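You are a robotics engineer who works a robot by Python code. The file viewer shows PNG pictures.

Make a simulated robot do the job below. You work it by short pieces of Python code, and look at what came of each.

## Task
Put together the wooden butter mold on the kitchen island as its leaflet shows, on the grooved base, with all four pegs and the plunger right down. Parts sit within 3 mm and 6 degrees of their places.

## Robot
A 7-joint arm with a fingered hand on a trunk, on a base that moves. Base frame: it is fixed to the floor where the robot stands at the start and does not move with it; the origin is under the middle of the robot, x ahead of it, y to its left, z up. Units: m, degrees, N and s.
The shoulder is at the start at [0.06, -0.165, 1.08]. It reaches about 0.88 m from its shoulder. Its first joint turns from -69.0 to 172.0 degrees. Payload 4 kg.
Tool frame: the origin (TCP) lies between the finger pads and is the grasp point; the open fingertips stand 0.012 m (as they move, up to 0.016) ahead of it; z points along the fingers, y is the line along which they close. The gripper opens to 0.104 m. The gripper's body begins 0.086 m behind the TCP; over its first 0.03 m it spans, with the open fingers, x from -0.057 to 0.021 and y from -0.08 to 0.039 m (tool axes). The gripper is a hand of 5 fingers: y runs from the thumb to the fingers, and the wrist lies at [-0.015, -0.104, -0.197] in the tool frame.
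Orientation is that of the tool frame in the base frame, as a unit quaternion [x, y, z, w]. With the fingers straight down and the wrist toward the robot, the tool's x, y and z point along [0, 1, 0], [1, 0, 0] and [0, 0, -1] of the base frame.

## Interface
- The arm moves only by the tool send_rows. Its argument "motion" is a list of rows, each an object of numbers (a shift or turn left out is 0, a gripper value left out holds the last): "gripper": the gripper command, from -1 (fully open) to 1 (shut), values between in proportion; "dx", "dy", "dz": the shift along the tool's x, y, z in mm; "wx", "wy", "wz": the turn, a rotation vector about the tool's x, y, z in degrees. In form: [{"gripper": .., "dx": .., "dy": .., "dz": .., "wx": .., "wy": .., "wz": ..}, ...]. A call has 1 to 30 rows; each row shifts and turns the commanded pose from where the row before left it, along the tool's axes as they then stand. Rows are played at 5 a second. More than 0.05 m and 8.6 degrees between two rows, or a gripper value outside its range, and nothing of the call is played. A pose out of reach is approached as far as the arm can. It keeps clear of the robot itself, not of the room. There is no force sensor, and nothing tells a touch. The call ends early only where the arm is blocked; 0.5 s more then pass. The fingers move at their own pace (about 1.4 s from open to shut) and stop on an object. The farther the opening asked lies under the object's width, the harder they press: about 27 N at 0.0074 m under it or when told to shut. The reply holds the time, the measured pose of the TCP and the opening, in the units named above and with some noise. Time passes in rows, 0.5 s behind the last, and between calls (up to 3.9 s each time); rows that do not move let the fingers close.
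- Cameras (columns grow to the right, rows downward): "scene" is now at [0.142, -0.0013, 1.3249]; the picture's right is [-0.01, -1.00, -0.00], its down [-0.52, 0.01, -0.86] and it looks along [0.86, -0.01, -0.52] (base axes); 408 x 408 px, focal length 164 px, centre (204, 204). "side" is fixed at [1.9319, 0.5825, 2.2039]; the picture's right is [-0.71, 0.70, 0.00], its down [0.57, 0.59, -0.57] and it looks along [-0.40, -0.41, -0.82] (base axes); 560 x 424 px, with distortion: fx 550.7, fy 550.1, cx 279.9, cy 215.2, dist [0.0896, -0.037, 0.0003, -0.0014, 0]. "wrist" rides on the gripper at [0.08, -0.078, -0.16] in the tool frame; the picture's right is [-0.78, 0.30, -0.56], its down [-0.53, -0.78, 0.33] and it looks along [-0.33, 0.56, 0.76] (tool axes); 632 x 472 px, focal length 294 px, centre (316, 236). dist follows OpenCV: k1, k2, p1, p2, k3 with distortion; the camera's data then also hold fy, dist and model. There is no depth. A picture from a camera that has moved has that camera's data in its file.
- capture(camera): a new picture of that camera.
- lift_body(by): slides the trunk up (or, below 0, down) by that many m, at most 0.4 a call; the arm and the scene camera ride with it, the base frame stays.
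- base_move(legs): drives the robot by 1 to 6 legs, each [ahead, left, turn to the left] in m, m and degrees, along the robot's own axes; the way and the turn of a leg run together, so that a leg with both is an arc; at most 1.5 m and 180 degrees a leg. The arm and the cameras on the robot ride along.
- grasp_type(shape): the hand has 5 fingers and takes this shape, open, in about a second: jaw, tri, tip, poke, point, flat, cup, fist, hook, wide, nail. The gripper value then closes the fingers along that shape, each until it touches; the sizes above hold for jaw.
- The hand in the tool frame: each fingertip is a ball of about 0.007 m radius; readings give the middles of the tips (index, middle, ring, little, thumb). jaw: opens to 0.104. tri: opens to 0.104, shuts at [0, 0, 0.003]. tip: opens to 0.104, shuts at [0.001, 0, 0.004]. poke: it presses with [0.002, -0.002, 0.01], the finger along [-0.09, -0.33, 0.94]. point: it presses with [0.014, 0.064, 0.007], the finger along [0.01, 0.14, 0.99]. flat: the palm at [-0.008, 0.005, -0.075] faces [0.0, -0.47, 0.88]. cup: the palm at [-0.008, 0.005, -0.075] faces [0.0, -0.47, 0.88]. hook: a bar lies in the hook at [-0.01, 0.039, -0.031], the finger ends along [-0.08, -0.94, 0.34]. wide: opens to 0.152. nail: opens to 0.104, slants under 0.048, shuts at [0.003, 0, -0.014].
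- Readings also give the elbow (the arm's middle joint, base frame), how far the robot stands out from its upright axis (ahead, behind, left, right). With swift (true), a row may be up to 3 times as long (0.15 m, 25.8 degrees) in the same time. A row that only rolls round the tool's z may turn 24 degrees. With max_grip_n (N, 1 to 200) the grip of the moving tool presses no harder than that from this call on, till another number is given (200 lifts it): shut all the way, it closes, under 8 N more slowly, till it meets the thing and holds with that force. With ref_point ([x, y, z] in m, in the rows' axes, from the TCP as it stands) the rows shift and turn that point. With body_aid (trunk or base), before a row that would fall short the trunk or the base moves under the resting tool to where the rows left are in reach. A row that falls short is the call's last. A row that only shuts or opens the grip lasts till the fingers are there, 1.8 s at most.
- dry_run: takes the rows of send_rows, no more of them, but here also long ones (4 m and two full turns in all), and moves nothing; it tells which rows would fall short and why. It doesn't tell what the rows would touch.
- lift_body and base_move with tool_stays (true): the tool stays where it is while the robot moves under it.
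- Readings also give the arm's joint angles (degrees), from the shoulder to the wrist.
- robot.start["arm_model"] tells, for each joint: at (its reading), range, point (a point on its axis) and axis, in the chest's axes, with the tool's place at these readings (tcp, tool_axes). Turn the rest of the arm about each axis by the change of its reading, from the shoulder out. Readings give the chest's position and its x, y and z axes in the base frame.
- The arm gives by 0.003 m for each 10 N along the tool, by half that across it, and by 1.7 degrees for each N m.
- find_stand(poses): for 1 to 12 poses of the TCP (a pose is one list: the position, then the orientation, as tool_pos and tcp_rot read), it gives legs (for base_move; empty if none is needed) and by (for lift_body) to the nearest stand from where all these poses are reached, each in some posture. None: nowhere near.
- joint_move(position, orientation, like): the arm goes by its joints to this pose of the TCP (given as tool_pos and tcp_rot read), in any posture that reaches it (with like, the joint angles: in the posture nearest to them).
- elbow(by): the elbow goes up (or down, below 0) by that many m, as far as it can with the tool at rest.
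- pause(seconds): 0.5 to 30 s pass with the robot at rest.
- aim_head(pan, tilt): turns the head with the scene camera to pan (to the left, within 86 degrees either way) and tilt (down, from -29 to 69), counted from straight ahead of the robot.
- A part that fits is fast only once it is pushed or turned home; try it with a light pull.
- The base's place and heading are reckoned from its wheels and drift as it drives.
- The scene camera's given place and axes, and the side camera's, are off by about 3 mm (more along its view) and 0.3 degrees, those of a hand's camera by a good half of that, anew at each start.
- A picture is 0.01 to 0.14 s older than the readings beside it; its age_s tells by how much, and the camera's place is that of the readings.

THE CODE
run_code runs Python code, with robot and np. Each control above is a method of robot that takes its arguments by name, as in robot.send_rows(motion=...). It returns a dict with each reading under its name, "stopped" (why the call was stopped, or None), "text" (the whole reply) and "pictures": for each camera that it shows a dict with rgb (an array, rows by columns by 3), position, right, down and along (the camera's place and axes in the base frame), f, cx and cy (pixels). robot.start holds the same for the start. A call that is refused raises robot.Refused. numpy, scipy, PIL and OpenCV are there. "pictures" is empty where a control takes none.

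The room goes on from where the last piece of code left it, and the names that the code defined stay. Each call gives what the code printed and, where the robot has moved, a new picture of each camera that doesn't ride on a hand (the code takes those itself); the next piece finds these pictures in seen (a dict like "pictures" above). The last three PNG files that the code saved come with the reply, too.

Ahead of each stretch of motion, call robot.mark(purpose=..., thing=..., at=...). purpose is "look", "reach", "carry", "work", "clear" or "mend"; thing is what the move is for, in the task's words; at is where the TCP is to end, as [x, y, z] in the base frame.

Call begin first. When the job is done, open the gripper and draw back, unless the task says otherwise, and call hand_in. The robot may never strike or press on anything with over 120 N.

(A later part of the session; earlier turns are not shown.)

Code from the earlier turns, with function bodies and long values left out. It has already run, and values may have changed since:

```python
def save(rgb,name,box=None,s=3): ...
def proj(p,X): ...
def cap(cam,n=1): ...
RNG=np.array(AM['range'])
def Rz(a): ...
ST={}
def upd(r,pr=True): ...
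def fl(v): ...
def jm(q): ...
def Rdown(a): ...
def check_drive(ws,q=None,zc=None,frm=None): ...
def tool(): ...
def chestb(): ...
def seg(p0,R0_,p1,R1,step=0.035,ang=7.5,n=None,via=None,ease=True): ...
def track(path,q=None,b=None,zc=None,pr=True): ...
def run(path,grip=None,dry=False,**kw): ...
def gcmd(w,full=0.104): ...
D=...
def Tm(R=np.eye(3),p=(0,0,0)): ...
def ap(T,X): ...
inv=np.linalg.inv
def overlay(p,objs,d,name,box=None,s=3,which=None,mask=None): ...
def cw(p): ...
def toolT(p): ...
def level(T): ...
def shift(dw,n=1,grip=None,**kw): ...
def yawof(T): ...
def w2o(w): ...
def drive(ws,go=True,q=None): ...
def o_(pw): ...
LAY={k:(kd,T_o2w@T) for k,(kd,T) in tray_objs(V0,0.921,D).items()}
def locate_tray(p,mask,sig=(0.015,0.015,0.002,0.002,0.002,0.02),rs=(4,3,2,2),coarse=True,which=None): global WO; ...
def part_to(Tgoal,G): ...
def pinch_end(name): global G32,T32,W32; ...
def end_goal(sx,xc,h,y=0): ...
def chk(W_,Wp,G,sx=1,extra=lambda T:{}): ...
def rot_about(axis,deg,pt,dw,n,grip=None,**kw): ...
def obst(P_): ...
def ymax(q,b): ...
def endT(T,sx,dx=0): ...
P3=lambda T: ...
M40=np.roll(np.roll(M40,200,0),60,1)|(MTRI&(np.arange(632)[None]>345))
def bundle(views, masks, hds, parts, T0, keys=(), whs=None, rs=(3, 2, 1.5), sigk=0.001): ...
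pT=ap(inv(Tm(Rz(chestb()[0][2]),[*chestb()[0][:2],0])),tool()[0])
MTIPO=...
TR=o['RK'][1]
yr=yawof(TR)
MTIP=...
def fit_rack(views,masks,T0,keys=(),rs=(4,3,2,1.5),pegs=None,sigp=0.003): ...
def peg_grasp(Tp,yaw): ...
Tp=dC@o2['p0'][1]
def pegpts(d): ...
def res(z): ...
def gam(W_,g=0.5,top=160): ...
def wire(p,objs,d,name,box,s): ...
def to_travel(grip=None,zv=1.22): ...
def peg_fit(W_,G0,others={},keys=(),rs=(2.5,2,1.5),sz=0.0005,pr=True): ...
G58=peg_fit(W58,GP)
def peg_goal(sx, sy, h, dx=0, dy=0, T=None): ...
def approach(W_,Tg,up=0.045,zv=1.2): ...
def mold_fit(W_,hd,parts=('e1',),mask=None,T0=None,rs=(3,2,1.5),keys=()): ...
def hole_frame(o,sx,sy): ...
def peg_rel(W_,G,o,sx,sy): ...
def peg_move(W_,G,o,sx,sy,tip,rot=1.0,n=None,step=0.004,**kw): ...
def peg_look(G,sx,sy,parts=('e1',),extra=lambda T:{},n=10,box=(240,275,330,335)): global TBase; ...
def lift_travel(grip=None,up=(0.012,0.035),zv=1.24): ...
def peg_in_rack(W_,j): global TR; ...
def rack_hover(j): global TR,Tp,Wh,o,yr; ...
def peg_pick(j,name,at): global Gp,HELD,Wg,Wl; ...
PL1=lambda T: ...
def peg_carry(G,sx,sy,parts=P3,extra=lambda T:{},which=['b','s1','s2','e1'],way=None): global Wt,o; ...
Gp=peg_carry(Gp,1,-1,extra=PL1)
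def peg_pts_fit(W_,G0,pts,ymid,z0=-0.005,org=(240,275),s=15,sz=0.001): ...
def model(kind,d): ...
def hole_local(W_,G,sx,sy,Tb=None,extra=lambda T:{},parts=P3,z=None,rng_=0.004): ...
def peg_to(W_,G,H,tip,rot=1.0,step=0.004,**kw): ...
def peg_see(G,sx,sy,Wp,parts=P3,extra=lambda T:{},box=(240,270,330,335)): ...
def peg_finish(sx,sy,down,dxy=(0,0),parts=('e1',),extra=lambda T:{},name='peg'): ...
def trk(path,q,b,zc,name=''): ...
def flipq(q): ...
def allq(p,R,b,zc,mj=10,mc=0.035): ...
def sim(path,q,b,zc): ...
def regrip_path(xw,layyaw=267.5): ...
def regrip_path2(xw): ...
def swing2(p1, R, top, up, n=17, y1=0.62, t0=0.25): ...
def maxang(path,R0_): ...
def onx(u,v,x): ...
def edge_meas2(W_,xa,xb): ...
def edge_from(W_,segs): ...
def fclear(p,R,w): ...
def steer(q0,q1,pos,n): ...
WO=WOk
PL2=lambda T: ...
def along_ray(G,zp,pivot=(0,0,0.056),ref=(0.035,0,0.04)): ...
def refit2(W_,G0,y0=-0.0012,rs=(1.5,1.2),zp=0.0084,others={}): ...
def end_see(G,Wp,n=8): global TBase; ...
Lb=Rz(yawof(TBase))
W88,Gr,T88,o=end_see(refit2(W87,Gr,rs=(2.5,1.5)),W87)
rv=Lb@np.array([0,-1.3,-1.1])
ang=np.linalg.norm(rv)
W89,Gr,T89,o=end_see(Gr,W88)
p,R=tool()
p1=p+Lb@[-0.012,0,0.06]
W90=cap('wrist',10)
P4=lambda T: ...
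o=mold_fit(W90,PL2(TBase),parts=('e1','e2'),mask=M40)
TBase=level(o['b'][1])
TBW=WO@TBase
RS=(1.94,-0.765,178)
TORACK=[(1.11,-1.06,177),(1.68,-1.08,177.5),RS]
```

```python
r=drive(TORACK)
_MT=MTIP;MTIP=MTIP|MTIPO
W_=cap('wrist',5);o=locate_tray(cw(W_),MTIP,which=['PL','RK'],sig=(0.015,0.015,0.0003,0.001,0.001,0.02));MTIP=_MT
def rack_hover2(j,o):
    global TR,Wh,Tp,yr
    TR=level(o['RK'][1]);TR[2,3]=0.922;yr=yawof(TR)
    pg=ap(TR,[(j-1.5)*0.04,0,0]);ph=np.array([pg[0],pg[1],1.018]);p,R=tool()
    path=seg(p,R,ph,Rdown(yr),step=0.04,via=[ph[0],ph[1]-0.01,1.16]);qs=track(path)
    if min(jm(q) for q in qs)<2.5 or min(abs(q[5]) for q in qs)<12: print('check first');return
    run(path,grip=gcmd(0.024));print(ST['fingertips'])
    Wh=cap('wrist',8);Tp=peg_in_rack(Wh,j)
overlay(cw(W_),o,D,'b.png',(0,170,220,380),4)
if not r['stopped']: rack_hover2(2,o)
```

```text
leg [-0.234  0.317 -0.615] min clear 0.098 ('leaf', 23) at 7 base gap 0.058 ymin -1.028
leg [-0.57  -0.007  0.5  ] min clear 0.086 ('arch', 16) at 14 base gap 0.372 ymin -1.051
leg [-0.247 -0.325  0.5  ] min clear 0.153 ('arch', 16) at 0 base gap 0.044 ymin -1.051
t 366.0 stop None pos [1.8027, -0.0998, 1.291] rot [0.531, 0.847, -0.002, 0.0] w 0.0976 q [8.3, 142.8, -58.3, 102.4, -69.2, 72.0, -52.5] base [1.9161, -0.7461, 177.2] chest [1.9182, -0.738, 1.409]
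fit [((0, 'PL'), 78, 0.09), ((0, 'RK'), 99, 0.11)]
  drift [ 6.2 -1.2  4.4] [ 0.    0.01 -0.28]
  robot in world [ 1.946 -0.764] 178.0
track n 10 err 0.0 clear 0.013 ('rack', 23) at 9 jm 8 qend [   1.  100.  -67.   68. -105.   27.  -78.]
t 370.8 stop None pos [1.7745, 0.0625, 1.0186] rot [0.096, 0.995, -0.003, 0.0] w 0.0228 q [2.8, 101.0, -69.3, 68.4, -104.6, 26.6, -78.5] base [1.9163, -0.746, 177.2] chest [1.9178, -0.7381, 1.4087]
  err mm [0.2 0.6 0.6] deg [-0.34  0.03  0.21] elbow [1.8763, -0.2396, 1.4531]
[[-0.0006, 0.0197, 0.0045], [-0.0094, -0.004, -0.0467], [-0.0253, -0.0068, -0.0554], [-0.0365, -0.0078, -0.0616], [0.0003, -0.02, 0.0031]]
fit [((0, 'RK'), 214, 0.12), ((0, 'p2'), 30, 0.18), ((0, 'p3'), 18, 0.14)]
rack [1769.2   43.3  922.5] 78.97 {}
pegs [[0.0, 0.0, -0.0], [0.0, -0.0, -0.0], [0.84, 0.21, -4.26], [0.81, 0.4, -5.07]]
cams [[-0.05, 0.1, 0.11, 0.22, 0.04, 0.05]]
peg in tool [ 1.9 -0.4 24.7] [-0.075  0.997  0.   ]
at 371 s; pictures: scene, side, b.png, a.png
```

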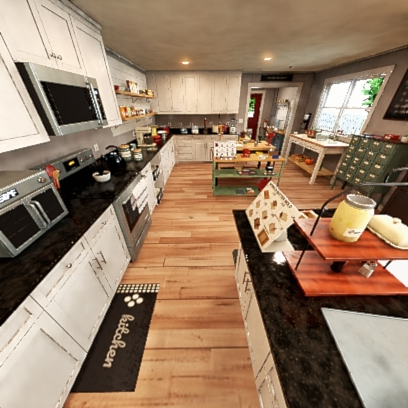

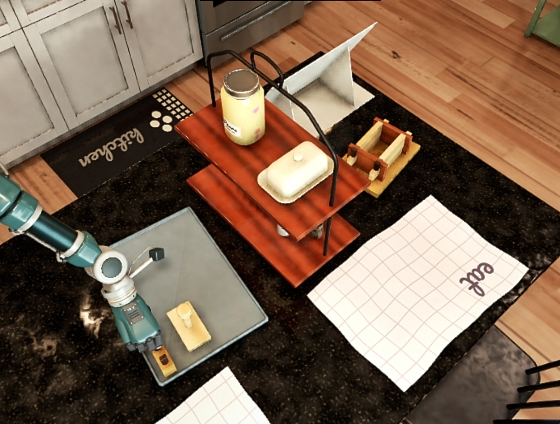

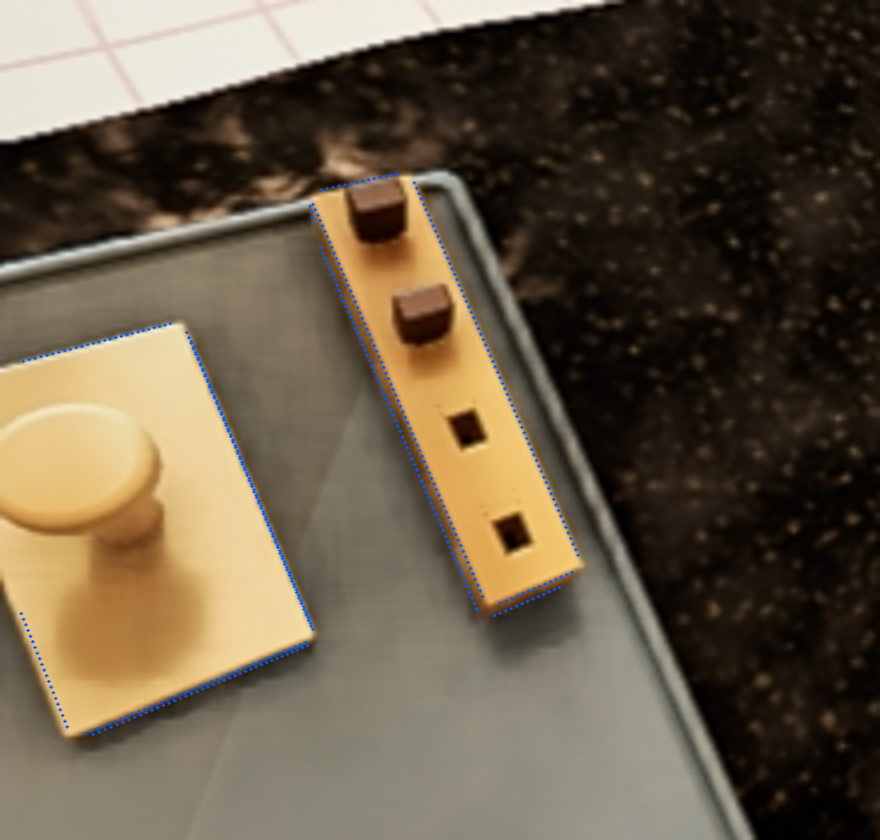

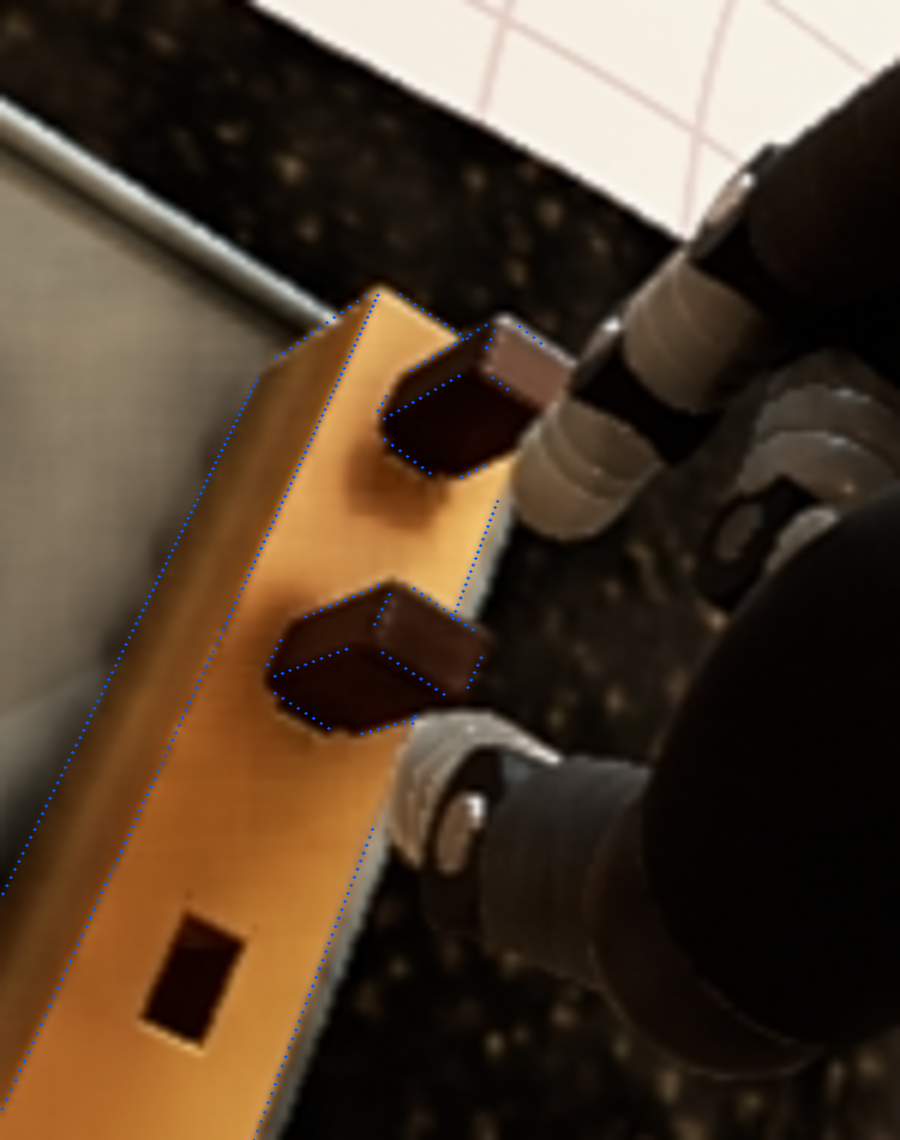

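```python
import inspect
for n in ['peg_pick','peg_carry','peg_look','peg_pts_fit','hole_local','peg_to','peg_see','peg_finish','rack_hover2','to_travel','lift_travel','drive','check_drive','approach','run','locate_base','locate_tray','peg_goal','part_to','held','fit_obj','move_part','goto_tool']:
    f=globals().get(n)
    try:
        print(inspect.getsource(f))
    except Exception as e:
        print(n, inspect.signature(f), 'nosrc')
print(np.round(tool(),4))
```

```text
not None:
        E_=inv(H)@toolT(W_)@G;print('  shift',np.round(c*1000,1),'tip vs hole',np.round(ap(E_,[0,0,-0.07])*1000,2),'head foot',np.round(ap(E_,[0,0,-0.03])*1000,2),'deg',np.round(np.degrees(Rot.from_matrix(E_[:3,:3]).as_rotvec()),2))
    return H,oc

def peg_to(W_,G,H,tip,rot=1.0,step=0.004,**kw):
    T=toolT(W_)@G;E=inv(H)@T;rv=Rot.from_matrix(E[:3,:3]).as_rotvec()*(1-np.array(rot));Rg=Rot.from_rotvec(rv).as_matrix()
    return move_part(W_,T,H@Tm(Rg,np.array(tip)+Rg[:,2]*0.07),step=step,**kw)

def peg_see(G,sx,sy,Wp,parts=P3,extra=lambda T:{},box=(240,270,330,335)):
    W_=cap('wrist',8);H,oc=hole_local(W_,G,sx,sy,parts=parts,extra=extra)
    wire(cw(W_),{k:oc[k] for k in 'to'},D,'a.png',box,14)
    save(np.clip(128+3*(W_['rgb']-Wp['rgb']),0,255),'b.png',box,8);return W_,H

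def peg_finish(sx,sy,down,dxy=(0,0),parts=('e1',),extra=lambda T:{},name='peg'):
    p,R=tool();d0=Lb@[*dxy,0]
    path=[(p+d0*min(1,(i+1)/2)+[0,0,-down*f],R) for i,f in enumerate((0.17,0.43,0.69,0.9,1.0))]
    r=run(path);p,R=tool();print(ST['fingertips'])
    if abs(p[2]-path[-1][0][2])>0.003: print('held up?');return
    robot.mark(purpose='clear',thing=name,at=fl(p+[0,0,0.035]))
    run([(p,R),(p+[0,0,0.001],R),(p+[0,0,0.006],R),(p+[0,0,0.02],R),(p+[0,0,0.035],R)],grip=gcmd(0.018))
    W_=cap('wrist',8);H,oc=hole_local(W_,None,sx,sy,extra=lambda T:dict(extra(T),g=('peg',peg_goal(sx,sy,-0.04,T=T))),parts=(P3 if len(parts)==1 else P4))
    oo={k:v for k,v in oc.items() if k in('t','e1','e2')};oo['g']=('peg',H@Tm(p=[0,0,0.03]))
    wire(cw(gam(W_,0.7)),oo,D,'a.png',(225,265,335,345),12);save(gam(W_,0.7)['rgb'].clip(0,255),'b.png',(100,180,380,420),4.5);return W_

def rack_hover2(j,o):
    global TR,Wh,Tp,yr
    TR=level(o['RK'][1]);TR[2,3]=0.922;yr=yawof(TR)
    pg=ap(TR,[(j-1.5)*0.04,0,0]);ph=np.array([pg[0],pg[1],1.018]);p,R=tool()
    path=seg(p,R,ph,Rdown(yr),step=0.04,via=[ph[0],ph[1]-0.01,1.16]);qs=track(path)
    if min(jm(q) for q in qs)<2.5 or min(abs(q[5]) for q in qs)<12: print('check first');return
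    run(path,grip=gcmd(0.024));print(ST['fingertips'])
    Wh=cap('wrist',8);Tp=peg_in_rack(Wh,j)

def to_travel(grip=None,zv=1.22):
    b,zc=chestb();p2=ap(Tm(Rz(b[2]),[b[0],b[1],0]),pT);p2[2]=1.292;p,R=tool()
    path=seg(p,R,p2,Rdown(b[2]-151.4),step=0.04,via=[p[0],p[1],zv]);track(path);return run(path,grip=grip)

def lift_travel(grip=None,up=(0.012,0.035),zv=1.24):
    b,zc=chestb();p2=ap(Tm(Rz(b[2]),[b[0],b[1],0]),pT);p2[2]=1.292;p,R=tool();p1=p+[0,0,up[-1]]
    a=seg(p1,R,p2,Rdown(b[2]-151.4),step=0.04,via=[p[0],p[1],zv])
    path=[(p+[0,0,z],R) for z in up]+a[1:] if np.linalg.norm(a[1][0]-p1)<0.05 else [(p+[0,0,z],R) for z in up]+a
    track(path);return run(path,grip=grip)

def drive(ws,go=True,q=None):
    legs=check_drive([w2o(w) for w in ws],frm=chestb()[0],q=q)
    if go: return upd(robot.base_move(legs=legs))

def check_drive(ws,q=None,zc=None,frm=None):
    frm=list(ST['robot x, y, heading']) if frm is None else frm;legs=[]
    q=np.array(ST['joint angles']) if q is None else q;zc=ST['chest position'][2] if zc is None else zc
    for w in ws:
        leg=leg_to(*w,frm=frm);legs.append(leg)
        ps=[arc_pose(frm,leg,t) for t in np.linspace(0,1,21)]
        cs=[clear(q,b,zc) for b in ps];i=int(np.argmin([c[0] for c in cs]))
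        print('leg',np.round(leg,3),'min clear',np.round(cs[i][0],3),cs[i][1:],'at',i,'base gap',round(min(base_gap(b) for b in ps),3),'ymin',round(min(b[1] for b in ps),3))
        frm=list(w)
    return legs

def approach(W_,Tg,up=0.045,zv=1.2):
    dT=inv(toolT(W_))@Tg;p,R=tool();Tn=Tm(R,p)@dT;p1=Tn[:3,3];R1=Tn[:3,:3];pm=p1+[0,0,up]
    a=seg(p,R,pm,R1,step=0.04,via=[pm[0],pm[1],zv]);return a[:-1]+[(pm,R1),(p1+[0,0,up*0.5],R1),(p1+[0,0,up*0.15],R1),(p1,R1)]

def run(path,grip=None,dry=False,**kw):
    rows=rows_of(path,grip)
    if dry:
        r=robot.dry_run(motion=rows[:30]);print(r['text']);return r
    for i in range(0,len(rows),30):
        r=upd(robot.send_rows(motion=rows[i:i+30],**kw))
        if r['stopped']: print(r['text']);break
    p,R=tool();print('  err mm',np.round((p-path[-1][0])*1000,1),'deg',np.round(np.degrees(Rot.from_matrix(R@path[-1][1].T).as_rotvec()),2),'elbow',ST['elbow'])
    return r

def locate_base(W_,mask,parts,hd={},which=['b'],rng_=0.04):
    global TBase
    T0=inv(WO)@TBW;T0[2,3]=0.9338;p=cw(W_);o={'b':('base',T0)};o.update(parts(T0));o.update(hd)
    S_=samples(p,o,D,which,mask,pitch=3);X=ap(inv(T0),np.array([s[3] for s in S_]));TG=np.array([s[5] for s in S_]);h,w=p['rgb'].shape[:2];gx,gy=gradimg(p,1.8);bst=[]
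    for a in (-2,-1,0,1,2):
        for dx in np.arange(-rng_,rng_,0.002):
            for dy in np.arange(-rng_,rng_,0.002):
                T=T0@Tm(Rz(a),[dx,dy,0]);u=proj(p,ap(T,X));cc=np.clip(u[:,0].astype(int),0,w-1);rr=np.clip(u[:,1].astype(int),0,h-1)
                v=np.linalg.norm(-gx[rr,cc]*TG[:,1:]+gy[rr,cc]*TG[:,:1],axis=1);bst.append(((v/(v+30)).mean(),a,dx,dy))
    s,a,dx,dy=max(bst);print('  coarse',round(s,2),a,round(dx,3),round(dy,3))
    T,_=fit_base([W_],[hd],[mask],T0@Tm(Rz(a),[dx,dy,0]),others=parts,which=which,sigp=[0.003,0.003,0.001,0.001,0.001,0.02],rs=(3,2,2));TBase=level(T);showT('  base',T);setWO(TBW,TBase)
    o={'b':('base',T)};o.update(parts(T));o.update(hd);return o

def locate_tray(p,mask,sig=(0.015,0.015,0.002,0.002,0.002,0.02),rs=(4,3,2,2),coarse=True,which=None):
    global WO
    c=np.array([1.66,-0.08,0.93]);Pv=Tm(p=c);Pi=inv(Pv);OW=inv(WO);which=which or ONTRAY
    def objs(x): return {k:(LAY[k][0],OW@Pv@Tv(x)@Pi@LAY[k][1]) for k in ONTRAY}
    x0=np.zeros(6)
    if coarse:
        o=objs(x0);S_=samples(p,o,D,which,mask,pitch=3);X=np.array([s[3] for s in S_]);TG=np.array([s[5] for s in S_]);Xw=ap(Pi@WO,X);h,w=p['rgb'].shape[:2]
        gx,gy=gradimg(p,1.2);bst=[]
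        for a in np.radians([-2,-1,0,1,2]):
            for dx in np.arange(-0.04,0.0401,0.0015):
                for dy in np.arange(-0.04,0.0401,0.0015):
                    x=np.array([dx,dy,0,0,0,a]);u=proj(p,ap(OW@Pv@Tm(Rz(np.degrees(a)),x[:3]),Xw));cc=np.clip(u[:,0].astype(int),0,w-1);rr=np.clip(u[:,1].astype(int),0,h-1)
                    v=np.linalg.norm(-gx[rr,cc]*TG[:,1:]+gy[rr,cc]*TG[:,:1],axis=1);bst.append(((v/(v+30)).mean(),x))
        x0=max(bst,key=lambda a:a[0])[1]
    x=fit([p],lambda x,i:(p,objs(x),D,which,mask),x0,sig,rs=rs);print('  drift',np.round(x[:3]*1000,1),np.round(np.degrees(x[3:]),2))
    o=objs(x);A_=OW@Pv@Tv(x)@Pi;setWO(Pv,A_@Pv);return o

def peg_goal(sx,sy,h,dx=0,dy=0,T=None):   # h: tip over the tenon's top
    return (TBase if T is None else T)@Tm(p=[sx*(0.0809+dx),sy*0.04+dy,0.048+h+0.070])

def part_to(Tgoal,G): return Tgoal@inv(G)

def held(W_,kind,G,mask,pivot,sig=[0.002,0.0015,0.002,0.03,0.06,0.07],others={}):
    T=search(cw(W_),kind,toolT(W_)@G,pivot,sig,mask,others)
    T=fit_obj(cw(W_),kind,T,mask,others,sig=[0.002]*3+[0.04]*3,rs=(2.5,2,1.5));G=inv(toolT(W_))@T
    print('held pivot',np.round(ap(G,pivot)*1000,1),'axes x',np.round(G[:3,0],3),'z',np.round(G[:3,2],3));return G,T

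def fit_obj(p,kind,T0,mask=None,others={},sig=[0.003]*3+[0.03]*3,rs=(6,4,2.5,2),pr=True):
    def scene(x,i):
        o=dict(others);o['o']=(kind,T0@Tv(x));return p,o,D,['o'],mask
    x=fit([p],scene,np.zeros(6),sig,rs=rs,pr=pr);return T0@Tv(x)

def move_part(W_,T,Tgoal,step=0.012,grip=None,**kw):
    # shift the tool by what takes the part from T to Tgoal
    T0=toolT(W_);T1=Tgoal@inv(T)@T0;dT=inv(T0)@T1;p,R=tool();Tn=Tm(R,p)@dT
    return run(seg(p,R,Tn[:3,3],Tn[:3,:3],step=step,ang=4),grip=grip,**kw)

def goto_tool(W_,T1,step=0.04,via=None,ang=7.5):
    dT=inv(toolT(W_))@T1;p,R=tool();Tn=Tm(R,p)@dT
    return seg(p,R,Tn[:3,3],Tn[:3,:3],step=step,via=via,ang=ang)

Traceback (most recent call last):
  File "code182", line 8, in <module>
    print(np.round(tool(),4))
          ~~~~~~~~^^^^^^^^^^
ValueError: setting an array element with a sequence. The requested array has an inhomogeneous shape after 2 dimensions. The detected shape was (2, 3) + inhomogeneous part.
at 371 s; pictures: none, as the robot has not moved
```

```python
print(tool())
```

```text
(array([1.7745, 0.0625, 1.0186]), array([[-0.9816,  0.1912, -0.0006],
       [ 0.1912,  0.9815, -0.006 ],
       [-0.0006, -0.006 , -1.    ]]))
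at 371 s; pictures: none, as the robot has not moved
```

```python
ok=peg_pick(2,'third peg',[-0.081,0.04,0.085]);print(ok)
```

```text
t 372.0 stop None pos [1.7738, 0.0619, 0.989] rot [0.101, 0.995, 0.002, 0.0] w 0.0235 q [2.5, 96.2, -68.2, 64.7, -108.8, 27.3, -75.7] base [1.9163, -0.746, 177.2] chest [1.9178, -0.7382, 1.4087]
  err mm [ 0.6 -1.   0.4] deg [ 0.31 -0.21  0.09] elbow [1.8744, -0.2359, 1.4266]
fit [((0, 'RK'), 213, 0.14), ((0, 'p2'), 27, 0.2), ((0, 'p3'), 13, 0.25)]
rack [1768.6   44.2  922.9] 79.01 {}
pegs [[-0.0, -0.0, 0.0], [0.0, -0.0, 0.0], [0.21, 0.15, -1.36], [0.81, 0.35, -1.51]]
cams [[-0.04, 0.1, 0.06, 0.89, 0.05, 0.05]]
peg in tool [ 0.4 -0.4 -5.8] [-0.019  1.     0.017]
t 373.9 stop None pos [1.7739, 0.0621, 0.9892] rot [0.101, 0.995, 0.002, 0.0] w 0.0132 q [2.5, 96.2, -68.2, 64.7, -108.8, 27.3, -75.7] base [1.9163, -0.746, 177.2] chest [1.9178, -0.7381, 1.4086]
[[0.0005, 0.0098, 0.0023], [-0.0075, -0.0035, -0.0523], [-0.0247, -0.0068, -0.061], [-0.0361, -0.0072, -0.0673], [0.0001, -0.0117, 0.0024]]
t 375.8 stop None pos [1.7738, 0.061, 1.0607] rot [0.101, 0.995, 0.002, 0.0] w 0.0132 q [2.9, 107.2, -69.2, 73.0, -100.8, 27.6, -80.3] base [1.9163, -0.746, 177.2] chest [1.9178, -0.7385, 1.4086]
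  err mm [-0.1 -1.1 -0.5] deg [0. 0. 0.] elbow [1.8767, -0.2495, 1.4907]
[[0.0011, 0.0096, 0.0027], [-0.0082, -0.0029, -0.0595], [-0.0258, -0.0054, -0.0647], [-0.0367, -0.0048, -0.0705], [0.0001, -0.0117, 0.0024]]
fit [((0, 'o'), 29, 0.38)]
  top [-0.49 -0.65 -4.55] tip [ 0.8  -1.42 65.43] yaw 2.0 {}
True
at 376 s; pictures: scene, side, a.png, b.png
```

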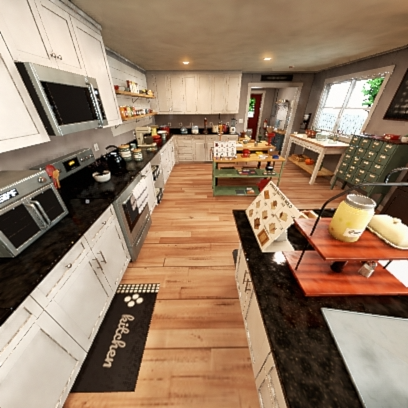

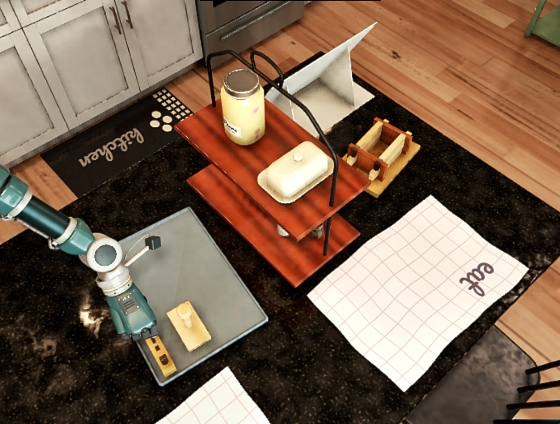

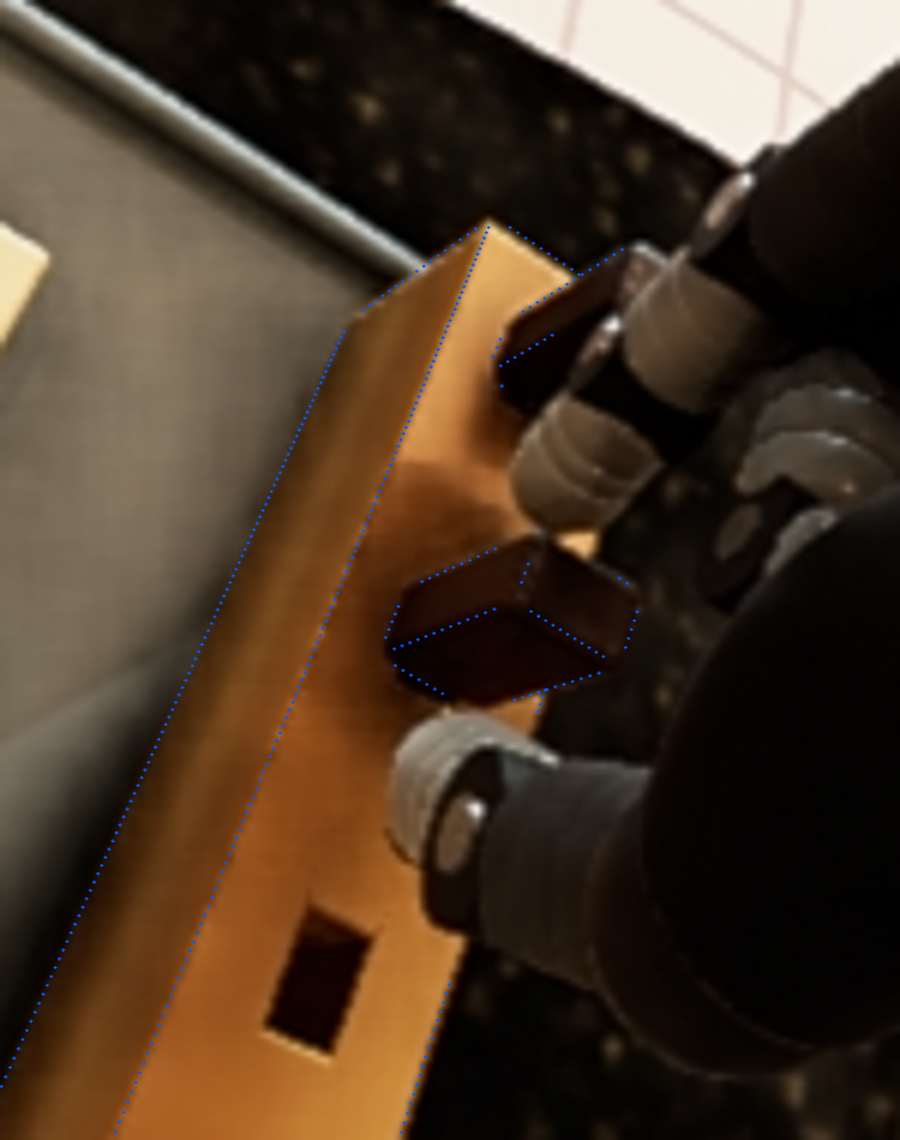

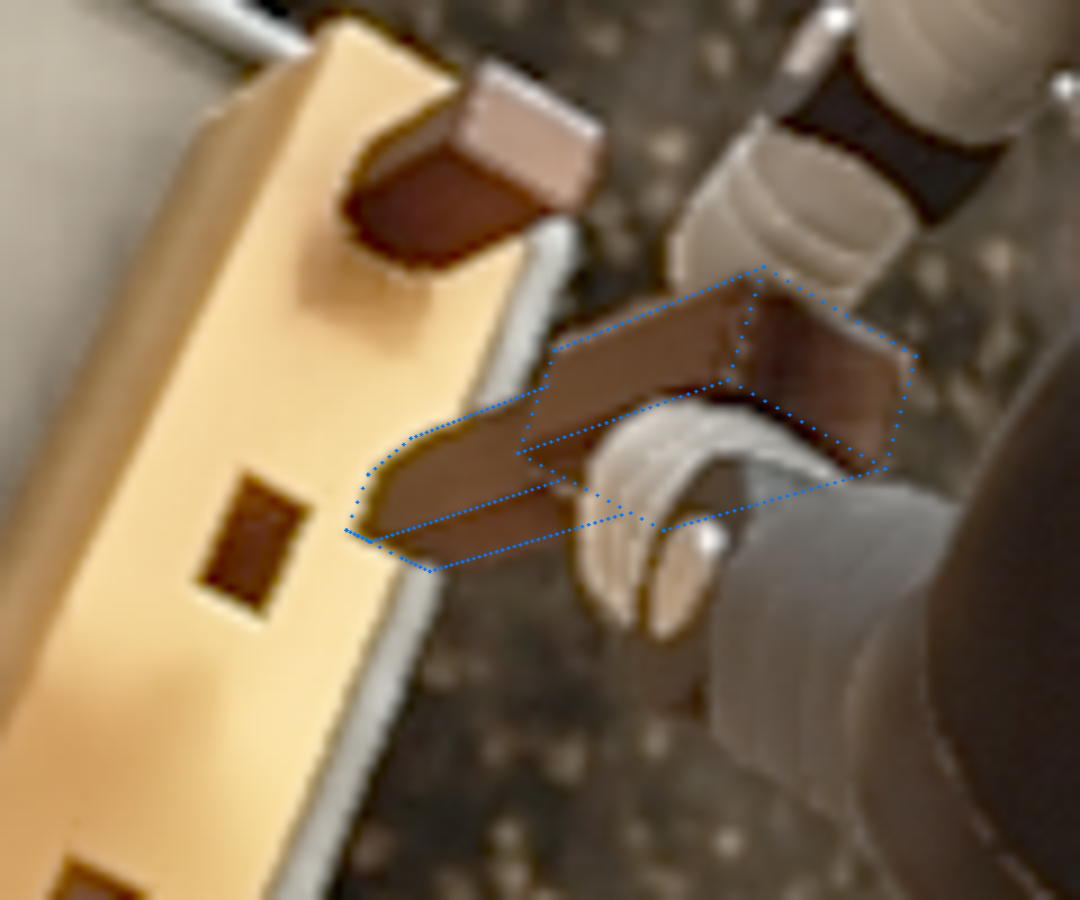

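```python
b,zc=chestb();p2=ap(Tm(Rz(b[2]),[b[0],b[1],0]),pT);p2[2]=1.292;p,R=tool()
qT=track(seg(p,R,p2,Rdown(b[2]-151.4),step=0.04,via=[p[0],p[1],1.22]))[-1]
for sy in (1,-1):
  for x in (0.88,0.92,0.96,1.0):
    bb=list(w2o((x,-0.728,177)));Tg=part_to(peg_goal(-1,sy,-0.028,T=inv(WO)@TBW),Gp)
    ps=ap(Tm(Rz(bb[2]),[bb[0],bb[1],0]),pT);ps[2]=1.292;pm=Tg[:3,3]+[0,0,0.08]
    path=seg(ps,Rdown(bb[2]-151.4),pm,Tg[:3,:3],step=0.04,via=[pm[0],pm[1],1.2])+seg(pm,Tg[:3,:3],Tg[:3,3],Tg[:3,:3],step=0.02)
    print(sy,x,end=' ');track(path,q=qT,b=bb,zc=zc)
print(RNG.T)
```

```text
track n 10 err 0.0 clear 0.019 ('rack', 24) at 0 jm 4 qend [  7. 143. -58. 103. -69.  71. -52.]
1 0.88 track n 15 err 0.0001 clear 0.033 ('counter', 24) at 14 jm 6 qend [  3.  95. -70.  54. -71.  66. -51.]
1 0.92 track n 14 err 0.0 clear 0.033 ('counter', 24) at 13 jm 7 qend [ -4.  92. -53.  51. -79.  73. -48.]
1 0.96 track n 14 err 0.0001 clear 0.033 ('counter', 24) at 13 jm 7 qend [-10.  85. -28.  47. -96.  84. -48.]
1 1.0 track n 14 err 0.0307 clear 0.052 ('counter', 24) at 13 jm 3 qend [-63.  97.  10.  50. -80.  76. -43.]
-1 0.88 track n 14 err 0.0001 clear 0.033 ('counter', 24) at 13 jm 5 qend [  4. 106. -77.  80. -74.  57. -35.]
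-1 0.92 track n 13 err 0.0001 clear 0.033 ('counter', 24) at 12 jm 6 qend [ -3. 104. -66.  78. -75.  62. -33.]
-1 0.96 track n 13 err 0.0 clear 0.033 ('counter', 24) at 12 jm 6 qend [-10. 102. -53.  75. -77.  68. -31.]
-1 1.0 track n 13 err 0.0 clear 0.033 ('counter', 24) at 12 jm 7 qend [-20.  98. -35.  72. -81.  75. -30.]
[[ -66.  -23. -147.    2. -164. -115. -172.]
 [ 170.  147.  147.  144.  164.  115.  172.]]
at 376 s; pictures: none, as the robot has not moved
```

```python
WAY3=[(1.68,-1.08,177.5),(1.08,-1.06,177),(0.91,-0.728,177)]
drive(WAY3,go=False,q=qT)
```

```text
leg [ 0.253  0.326 -0.49 ] min clear 0.153 ('arch', 16) at 20 base gap 0.042 ymin -1.052
leg [ 0.6    0.009 -0.5  ] min clear 0.088 ('arch', 16) at 5 base gap 0.372 ymin -1.052
leg [ 0.187 -0.323  0.   ] min clear 0.041 ('leaf', 24) at 12 base gap 0.052 ymin -1.026
at 376 s; pictures: none, as the robot has not moved
```

```python
G3=peg_carry(Gp,-1,1,parts=P4,extra=PL2,which=['b','s1','s2','e1','e2'],way=WAY3)
print(ST['fingertips'])
```

```text
track n 10 err 0.0 clear 0.019 ('rack', 24) at 0 jm 4 qend [  7. 143. -58. 103. -69.  71. -52.]
t 378.4 stop None pos [1.8024, -0.1045, 1.2923] rot [0.531, 0.847, -0.002, -0.002] w 0.012 q [14.3, 140.4, -57.2, 103.2, -73.9, 77.3, -50.1] base [1.9163, -0.746, 177.2] chest [1.9174, -0.7388, 1.4082]
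  err mm [-0.8 -0.5  0.3] deg [-0.07  0.32 -0.2 ] elbow [1.9255, -0.3496, 1.6542]
leg [ 0.252  0.326 -0.49 ] min clear 0.156 ('arch', 16) at 20 base gap 0.043 ymin -1.052
leg [ 0.6    0.009 -0.5  ] min clear 0.09 ('arch', 16) at 5 base gap 0.372 ymin -1.052
leg [ 0.187 -0.323  0.   ] min clear 0.044 ('leaf', 24) at 12 base gap 0.052 ymin -1.026
t 387.7 stop None pos [0.7898, -0.049, 1.2915] rot [0.541, 0.841, -0.001, -0.002] w 0.0112 q [14.2, 140.3, -57.2, 103.1, -74.0, 77.3, -50.0] base [0.8839, -0.6921, 175.9] chest [0.8897, -0.6868, 1.4089]
fit [((0, 'o'), 34, 0.51)]
  top [ 0.02 -0.88 -4.58] tip [ 0.77 -3.25 65.38] yaw 4.1 {}
  coarse 0.79 0 0.006 -0.004
fit [((0, 'b'), 153, 0.24), ((0, 's1'), 64, 0.1), ((0, 's2'), 32, 0.09), ((0, 'e1'), 57, 0.19), ((0, 'e2'), 74, 0.26)]
  base p [934.1  32.3 936. ] axes x [0.994 0.109 0.   ] y [-0.109  0.994  0.   ] z [-0. -0.  1.]
  robot in world [ 0.914 -0.719] 176.9
[[0.0016, 0.0099, 0.0022], [-0.0082, -0.0029, -0.0595], [-0.0258, -0.0054, -0.0647], [-0.0367, -0.0048, -0.0705], [0.0004, -0.0113, 0.0015]]
at 388 s; pictures: scene, side, c.png
```

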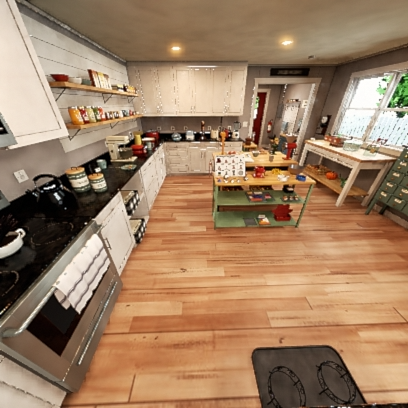

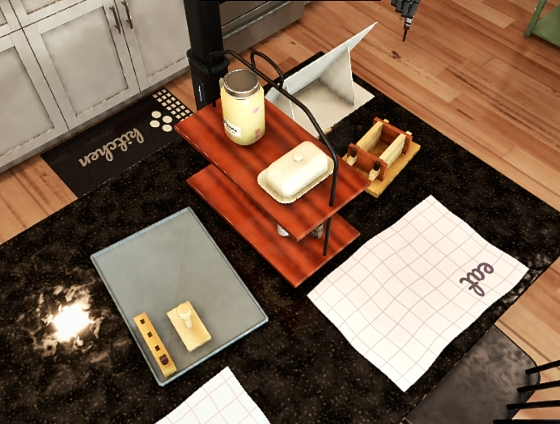

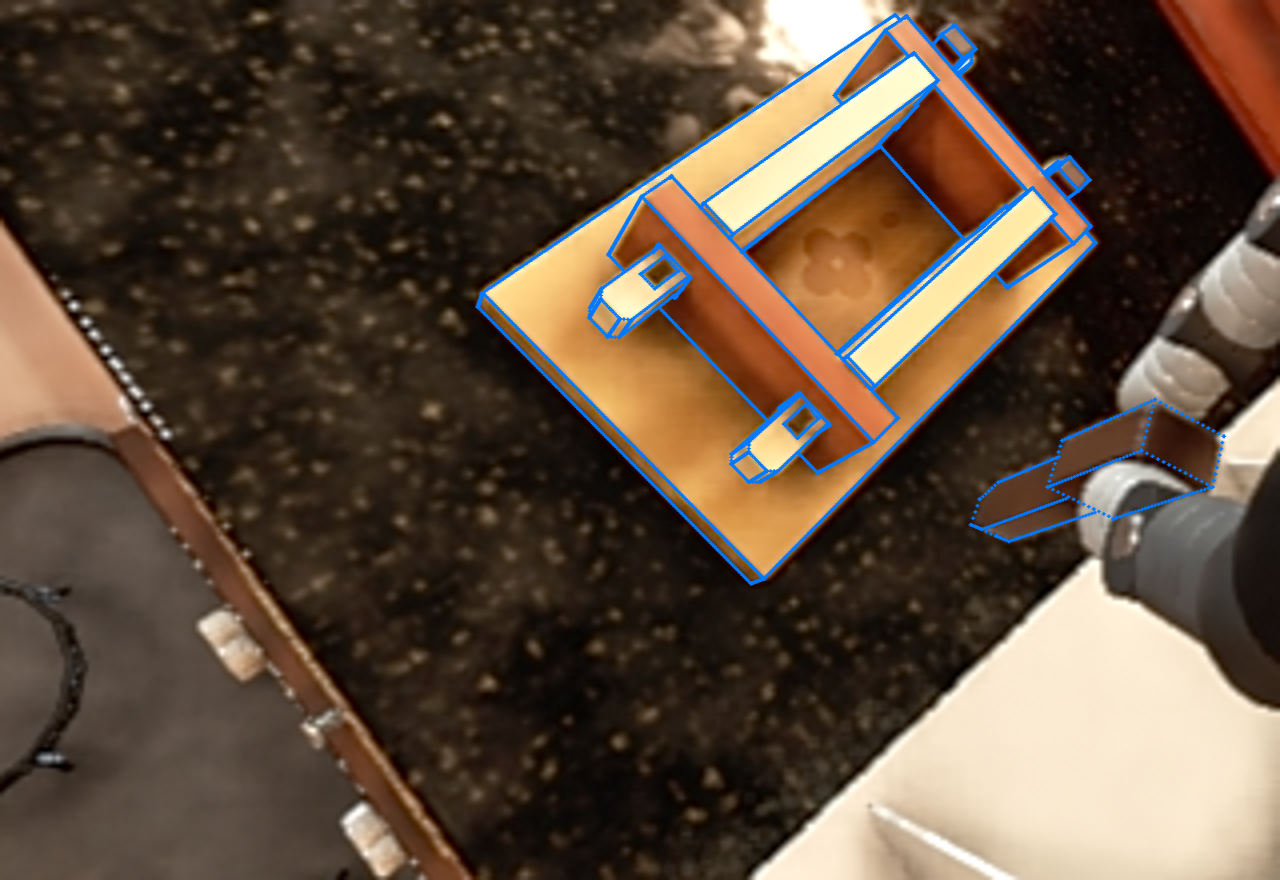

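```python
path=approach(Wt,part_to(peg_goal(-1,1,0.006,dx=0.0035),G3));qs=track(path)
if min(jm(q) for q in qs)>3:
    run(path);W3,G3b,o3,E3=peg_look(G3,-1,1,parts=('e1','e2'),extra=PL2);print(ST['fingertips'])
```

```text
track n 11 err 0.0001 clear 0.067 ('counter', 24) at 10 jm 10 qend [  4.  98. -62.  58. -78.  75. -45.]
t 390.3 stop None pos [0.846, 0.0643, 1.0532] rot [0.692, 0.722, 0.009, 0.015] w 0.0113 q [6.3, 98.7, -63.8, 58.6, -77.8, 75.3, -44.5] base [0.8838, -0.692, 175.9] chest [0.8889, -0.6861, 1.4086]
  err mm [ 0.2 -0.1 -0.1] deg [ 0.04 -0.14  0.11] elbow [0.8607, -0.1852, 1.4417]
fit [((0, 'o'), 33, 0.15)]
  top [ 0.09 -1.02 -4.51] tip [ 0.87 -3.26 65.45] yaw 4.7 {}
fit [((0, 'b'), 257, 0.14), ((0, 's1'), 117, 0.17), ((0, 's2'), 4, 0.15), ((0, 'e1'), 72, 0.07), ((0, 'e2'), 63, 0.24)]
base [934.7  33.5 932.6] [-0.02 -0.02  6.41]
{}
parts dx,dy,yaw [[0.36, 0.08, 0.1], [-0.49, -0.1, 0.04], [-0.05, 0.61, -0.54], [0.25, -0.63, -0.29]]
cams [[0.06, 0.02, -0.05, -0.05, -0.37, 0.02]]
  tip vs hole [-4.82  0.48  7.5 ] head foot [-4.79  0.28 47.5 ] deg [0.29 0.03 0.49]
[[0.0016, 0.0099, 0.0022], [-0.0082, -0.0029, -0.0595], [-0.0258, -0.0054, -0.0647], [-0.0367, -0.0048, -0.0705], [0.0004, -0.0113, 0.0015]]
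at 390 s; pictures: scene, side, a.png, b.png
```

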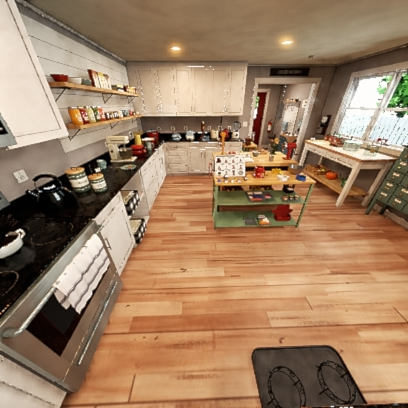

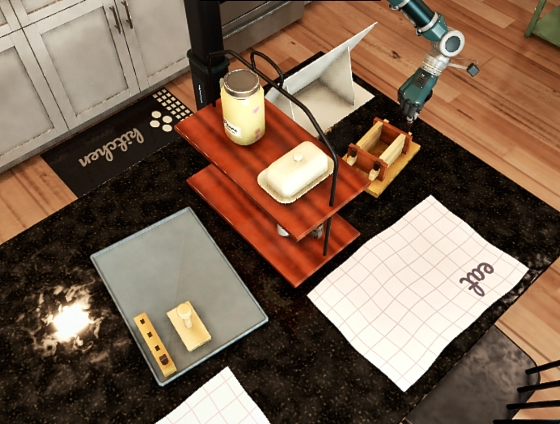

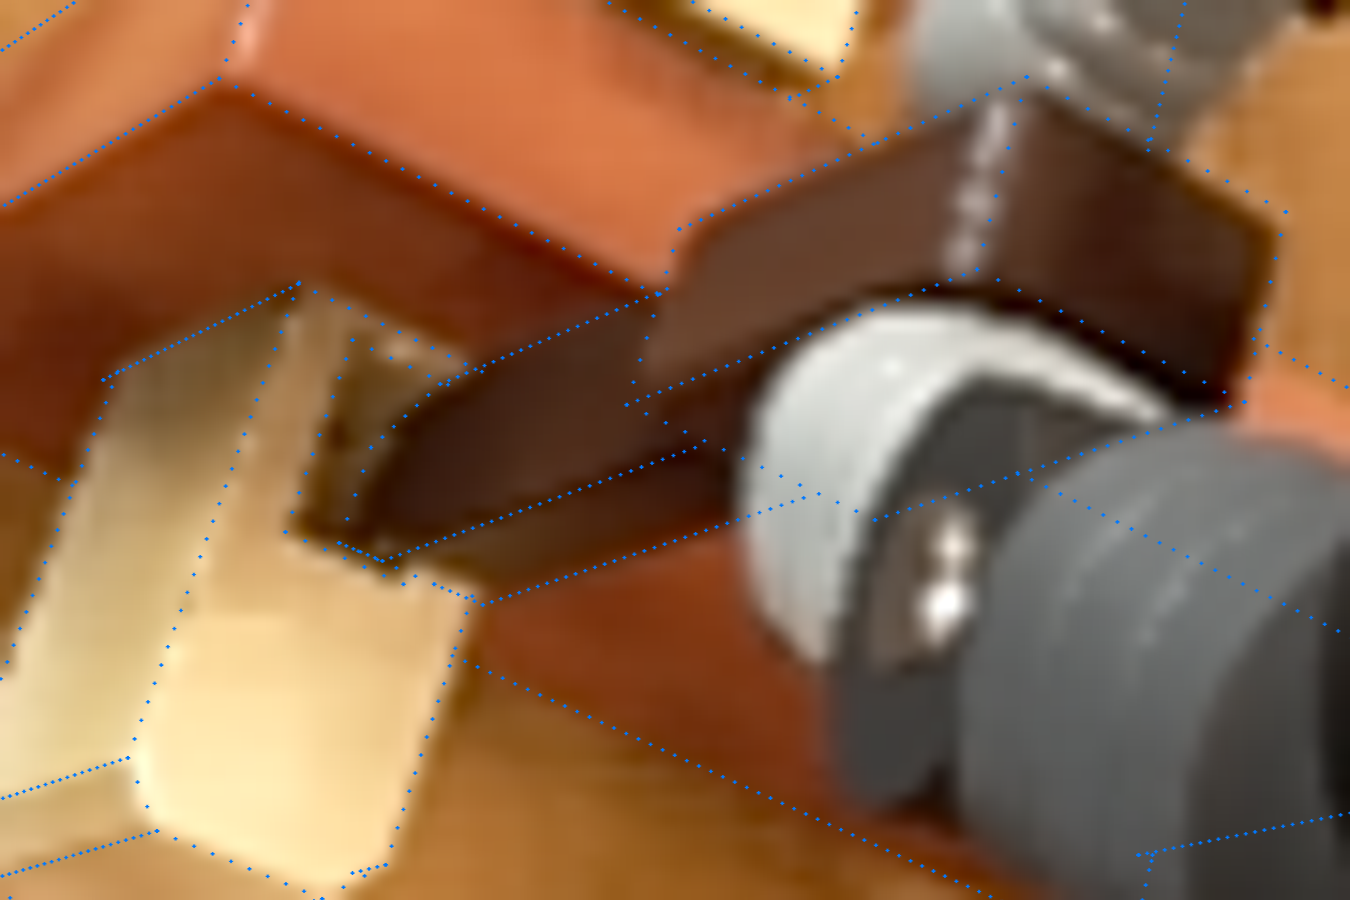

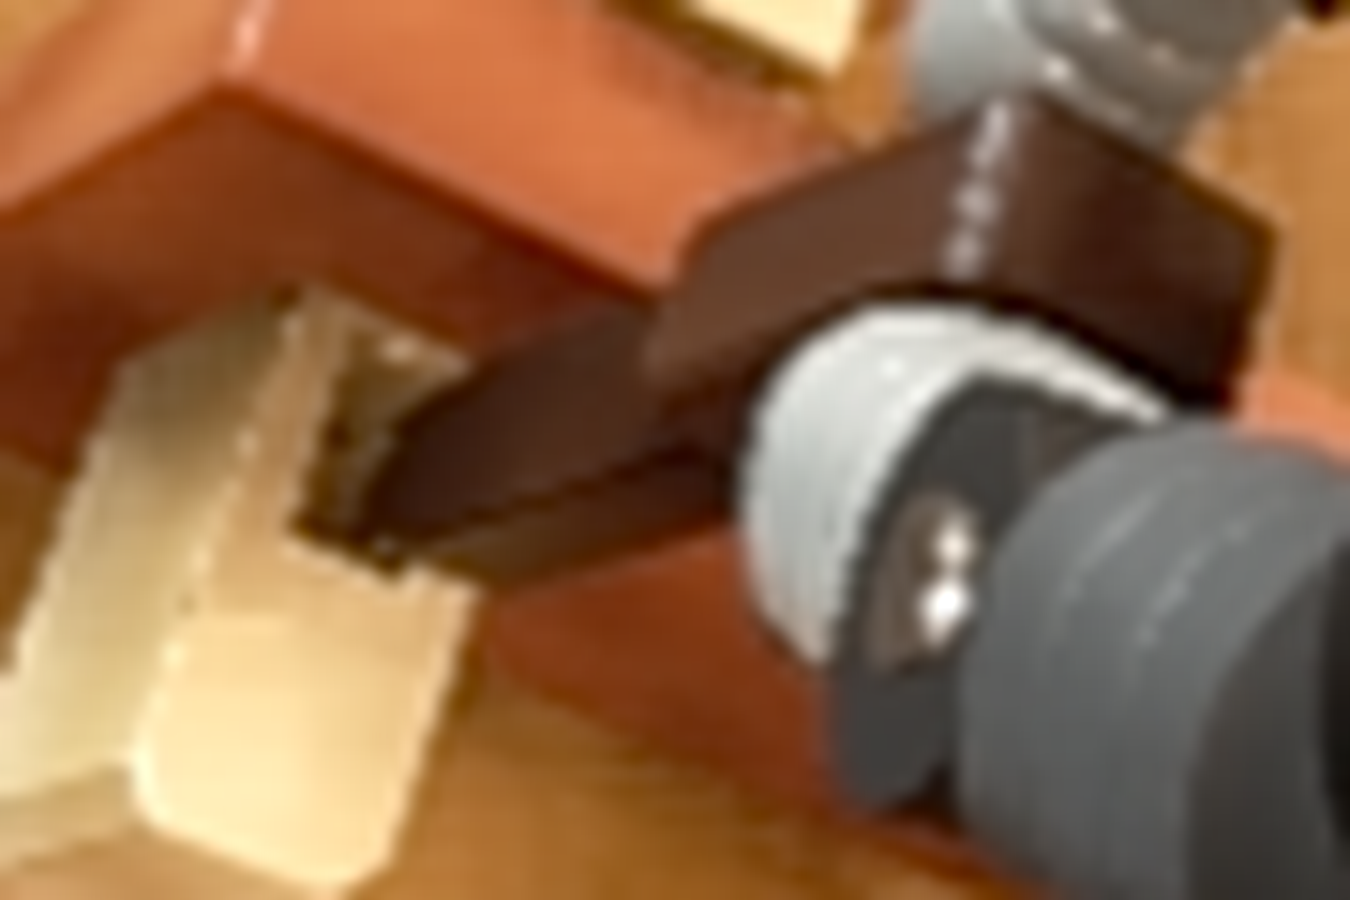

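```python
g=gam(W3,0.5)['rgb'].clip(0,255)
save(np.clip((g-40)*2.0,0,255),'a.png',(240,275,330,335),15)
d=D;a=d['ga']/2;b=d['gb']/2;c=d['sa']/2;e=d['sb']/2;c2=d['ta']/2;e2=d['tb']/2;zz=-d['gh'];z2=zz-d['sl'];z1=z2+d['tc']
M={'ht':[a-0.0015,b-0.0003,-0.0004],'hb':[-a+0.001,b-0.0003,-0.0004],'tu':[c,e,z1],'tip':[c2,e2,z2],'tl':[-c,-e,z1],'tm':[-c2,e2,z2],'hf':[a,b,zz]}
for k,v in M.items(): print(k,np.round(np.array(v)*1000,1),np.round((proj(cw(W3),ap(toolT(W3)@G3b,np.array([v])))[0]-[240,275])*15))
del a,b,c,d,e
```

```text
ht [ 3.   6.8 -0.4] [1019.  114.]
hb [-3.5  6.8 -0.4] [983. 253.]
tu [  5.    3.1 -63. ] [440. 384.]
tip [  2.8   3.  -70. ] [371. 448.]
tl [ -5.   -3.1 -63. ] [483. 605.]
tm [ -2.8   3.  -70. ] [339. 543.]
hf [  4.5   7.1 -30. ] [679. 229.]
at 390 s; pictures: a.png
```

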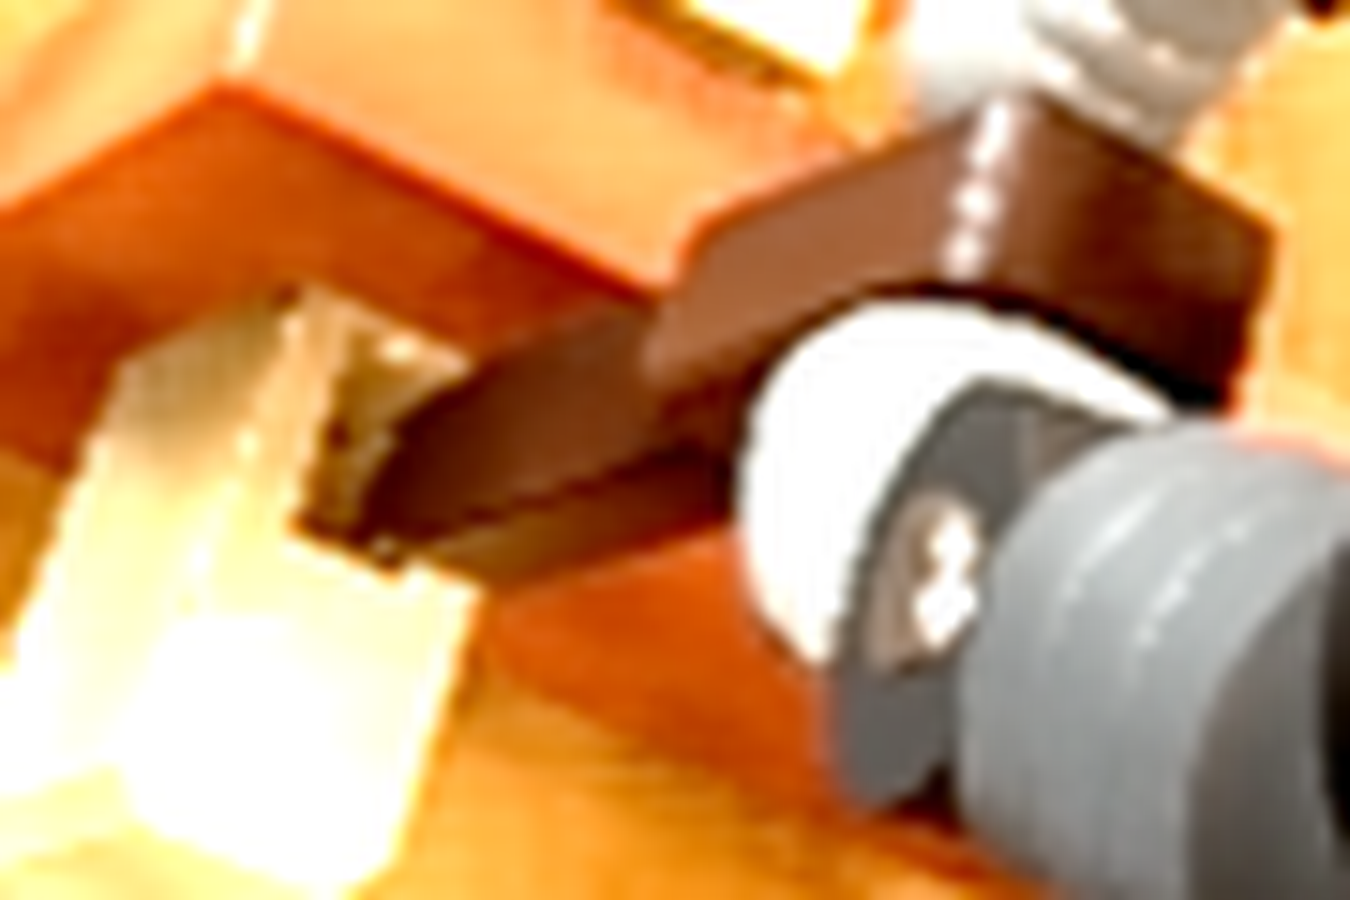

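```python
G3c=peg_pts_fit(W3,G3b,dict(ht=(997,108),hb=(960,260),tu=(457,383),tip=(390,450),tm=(356,537),tl=(497,595)),-0.0007)
H3,oc=hole_local(W3,G3c,-1,1,parts=P4)
wire(cw(gam(W3,0.7)),{k:oc[k] for k in 'to'},D,'a.png',(240,275,330,335),15)
print(G58[:3,3])
```

```text
res [-0.   0.3  0.1 -0.5 -0.2 -0.1 -0.1 -0.4  0.1  0.2  0.2  0.3] top [ 0.84 -1.2  -4.15] tip [-0.16 -2.43 65.83] yaw 5.5
  shift [-0.2 -0.2] tip vs hole [-4.1  -0.59  7.43] head foot [-4.73  0.49 47.41] deg [-1.55 -0.89  1.34]
[-0.0007 -0.0007 -0.0046]
at 390 s; pictures: a.png
```

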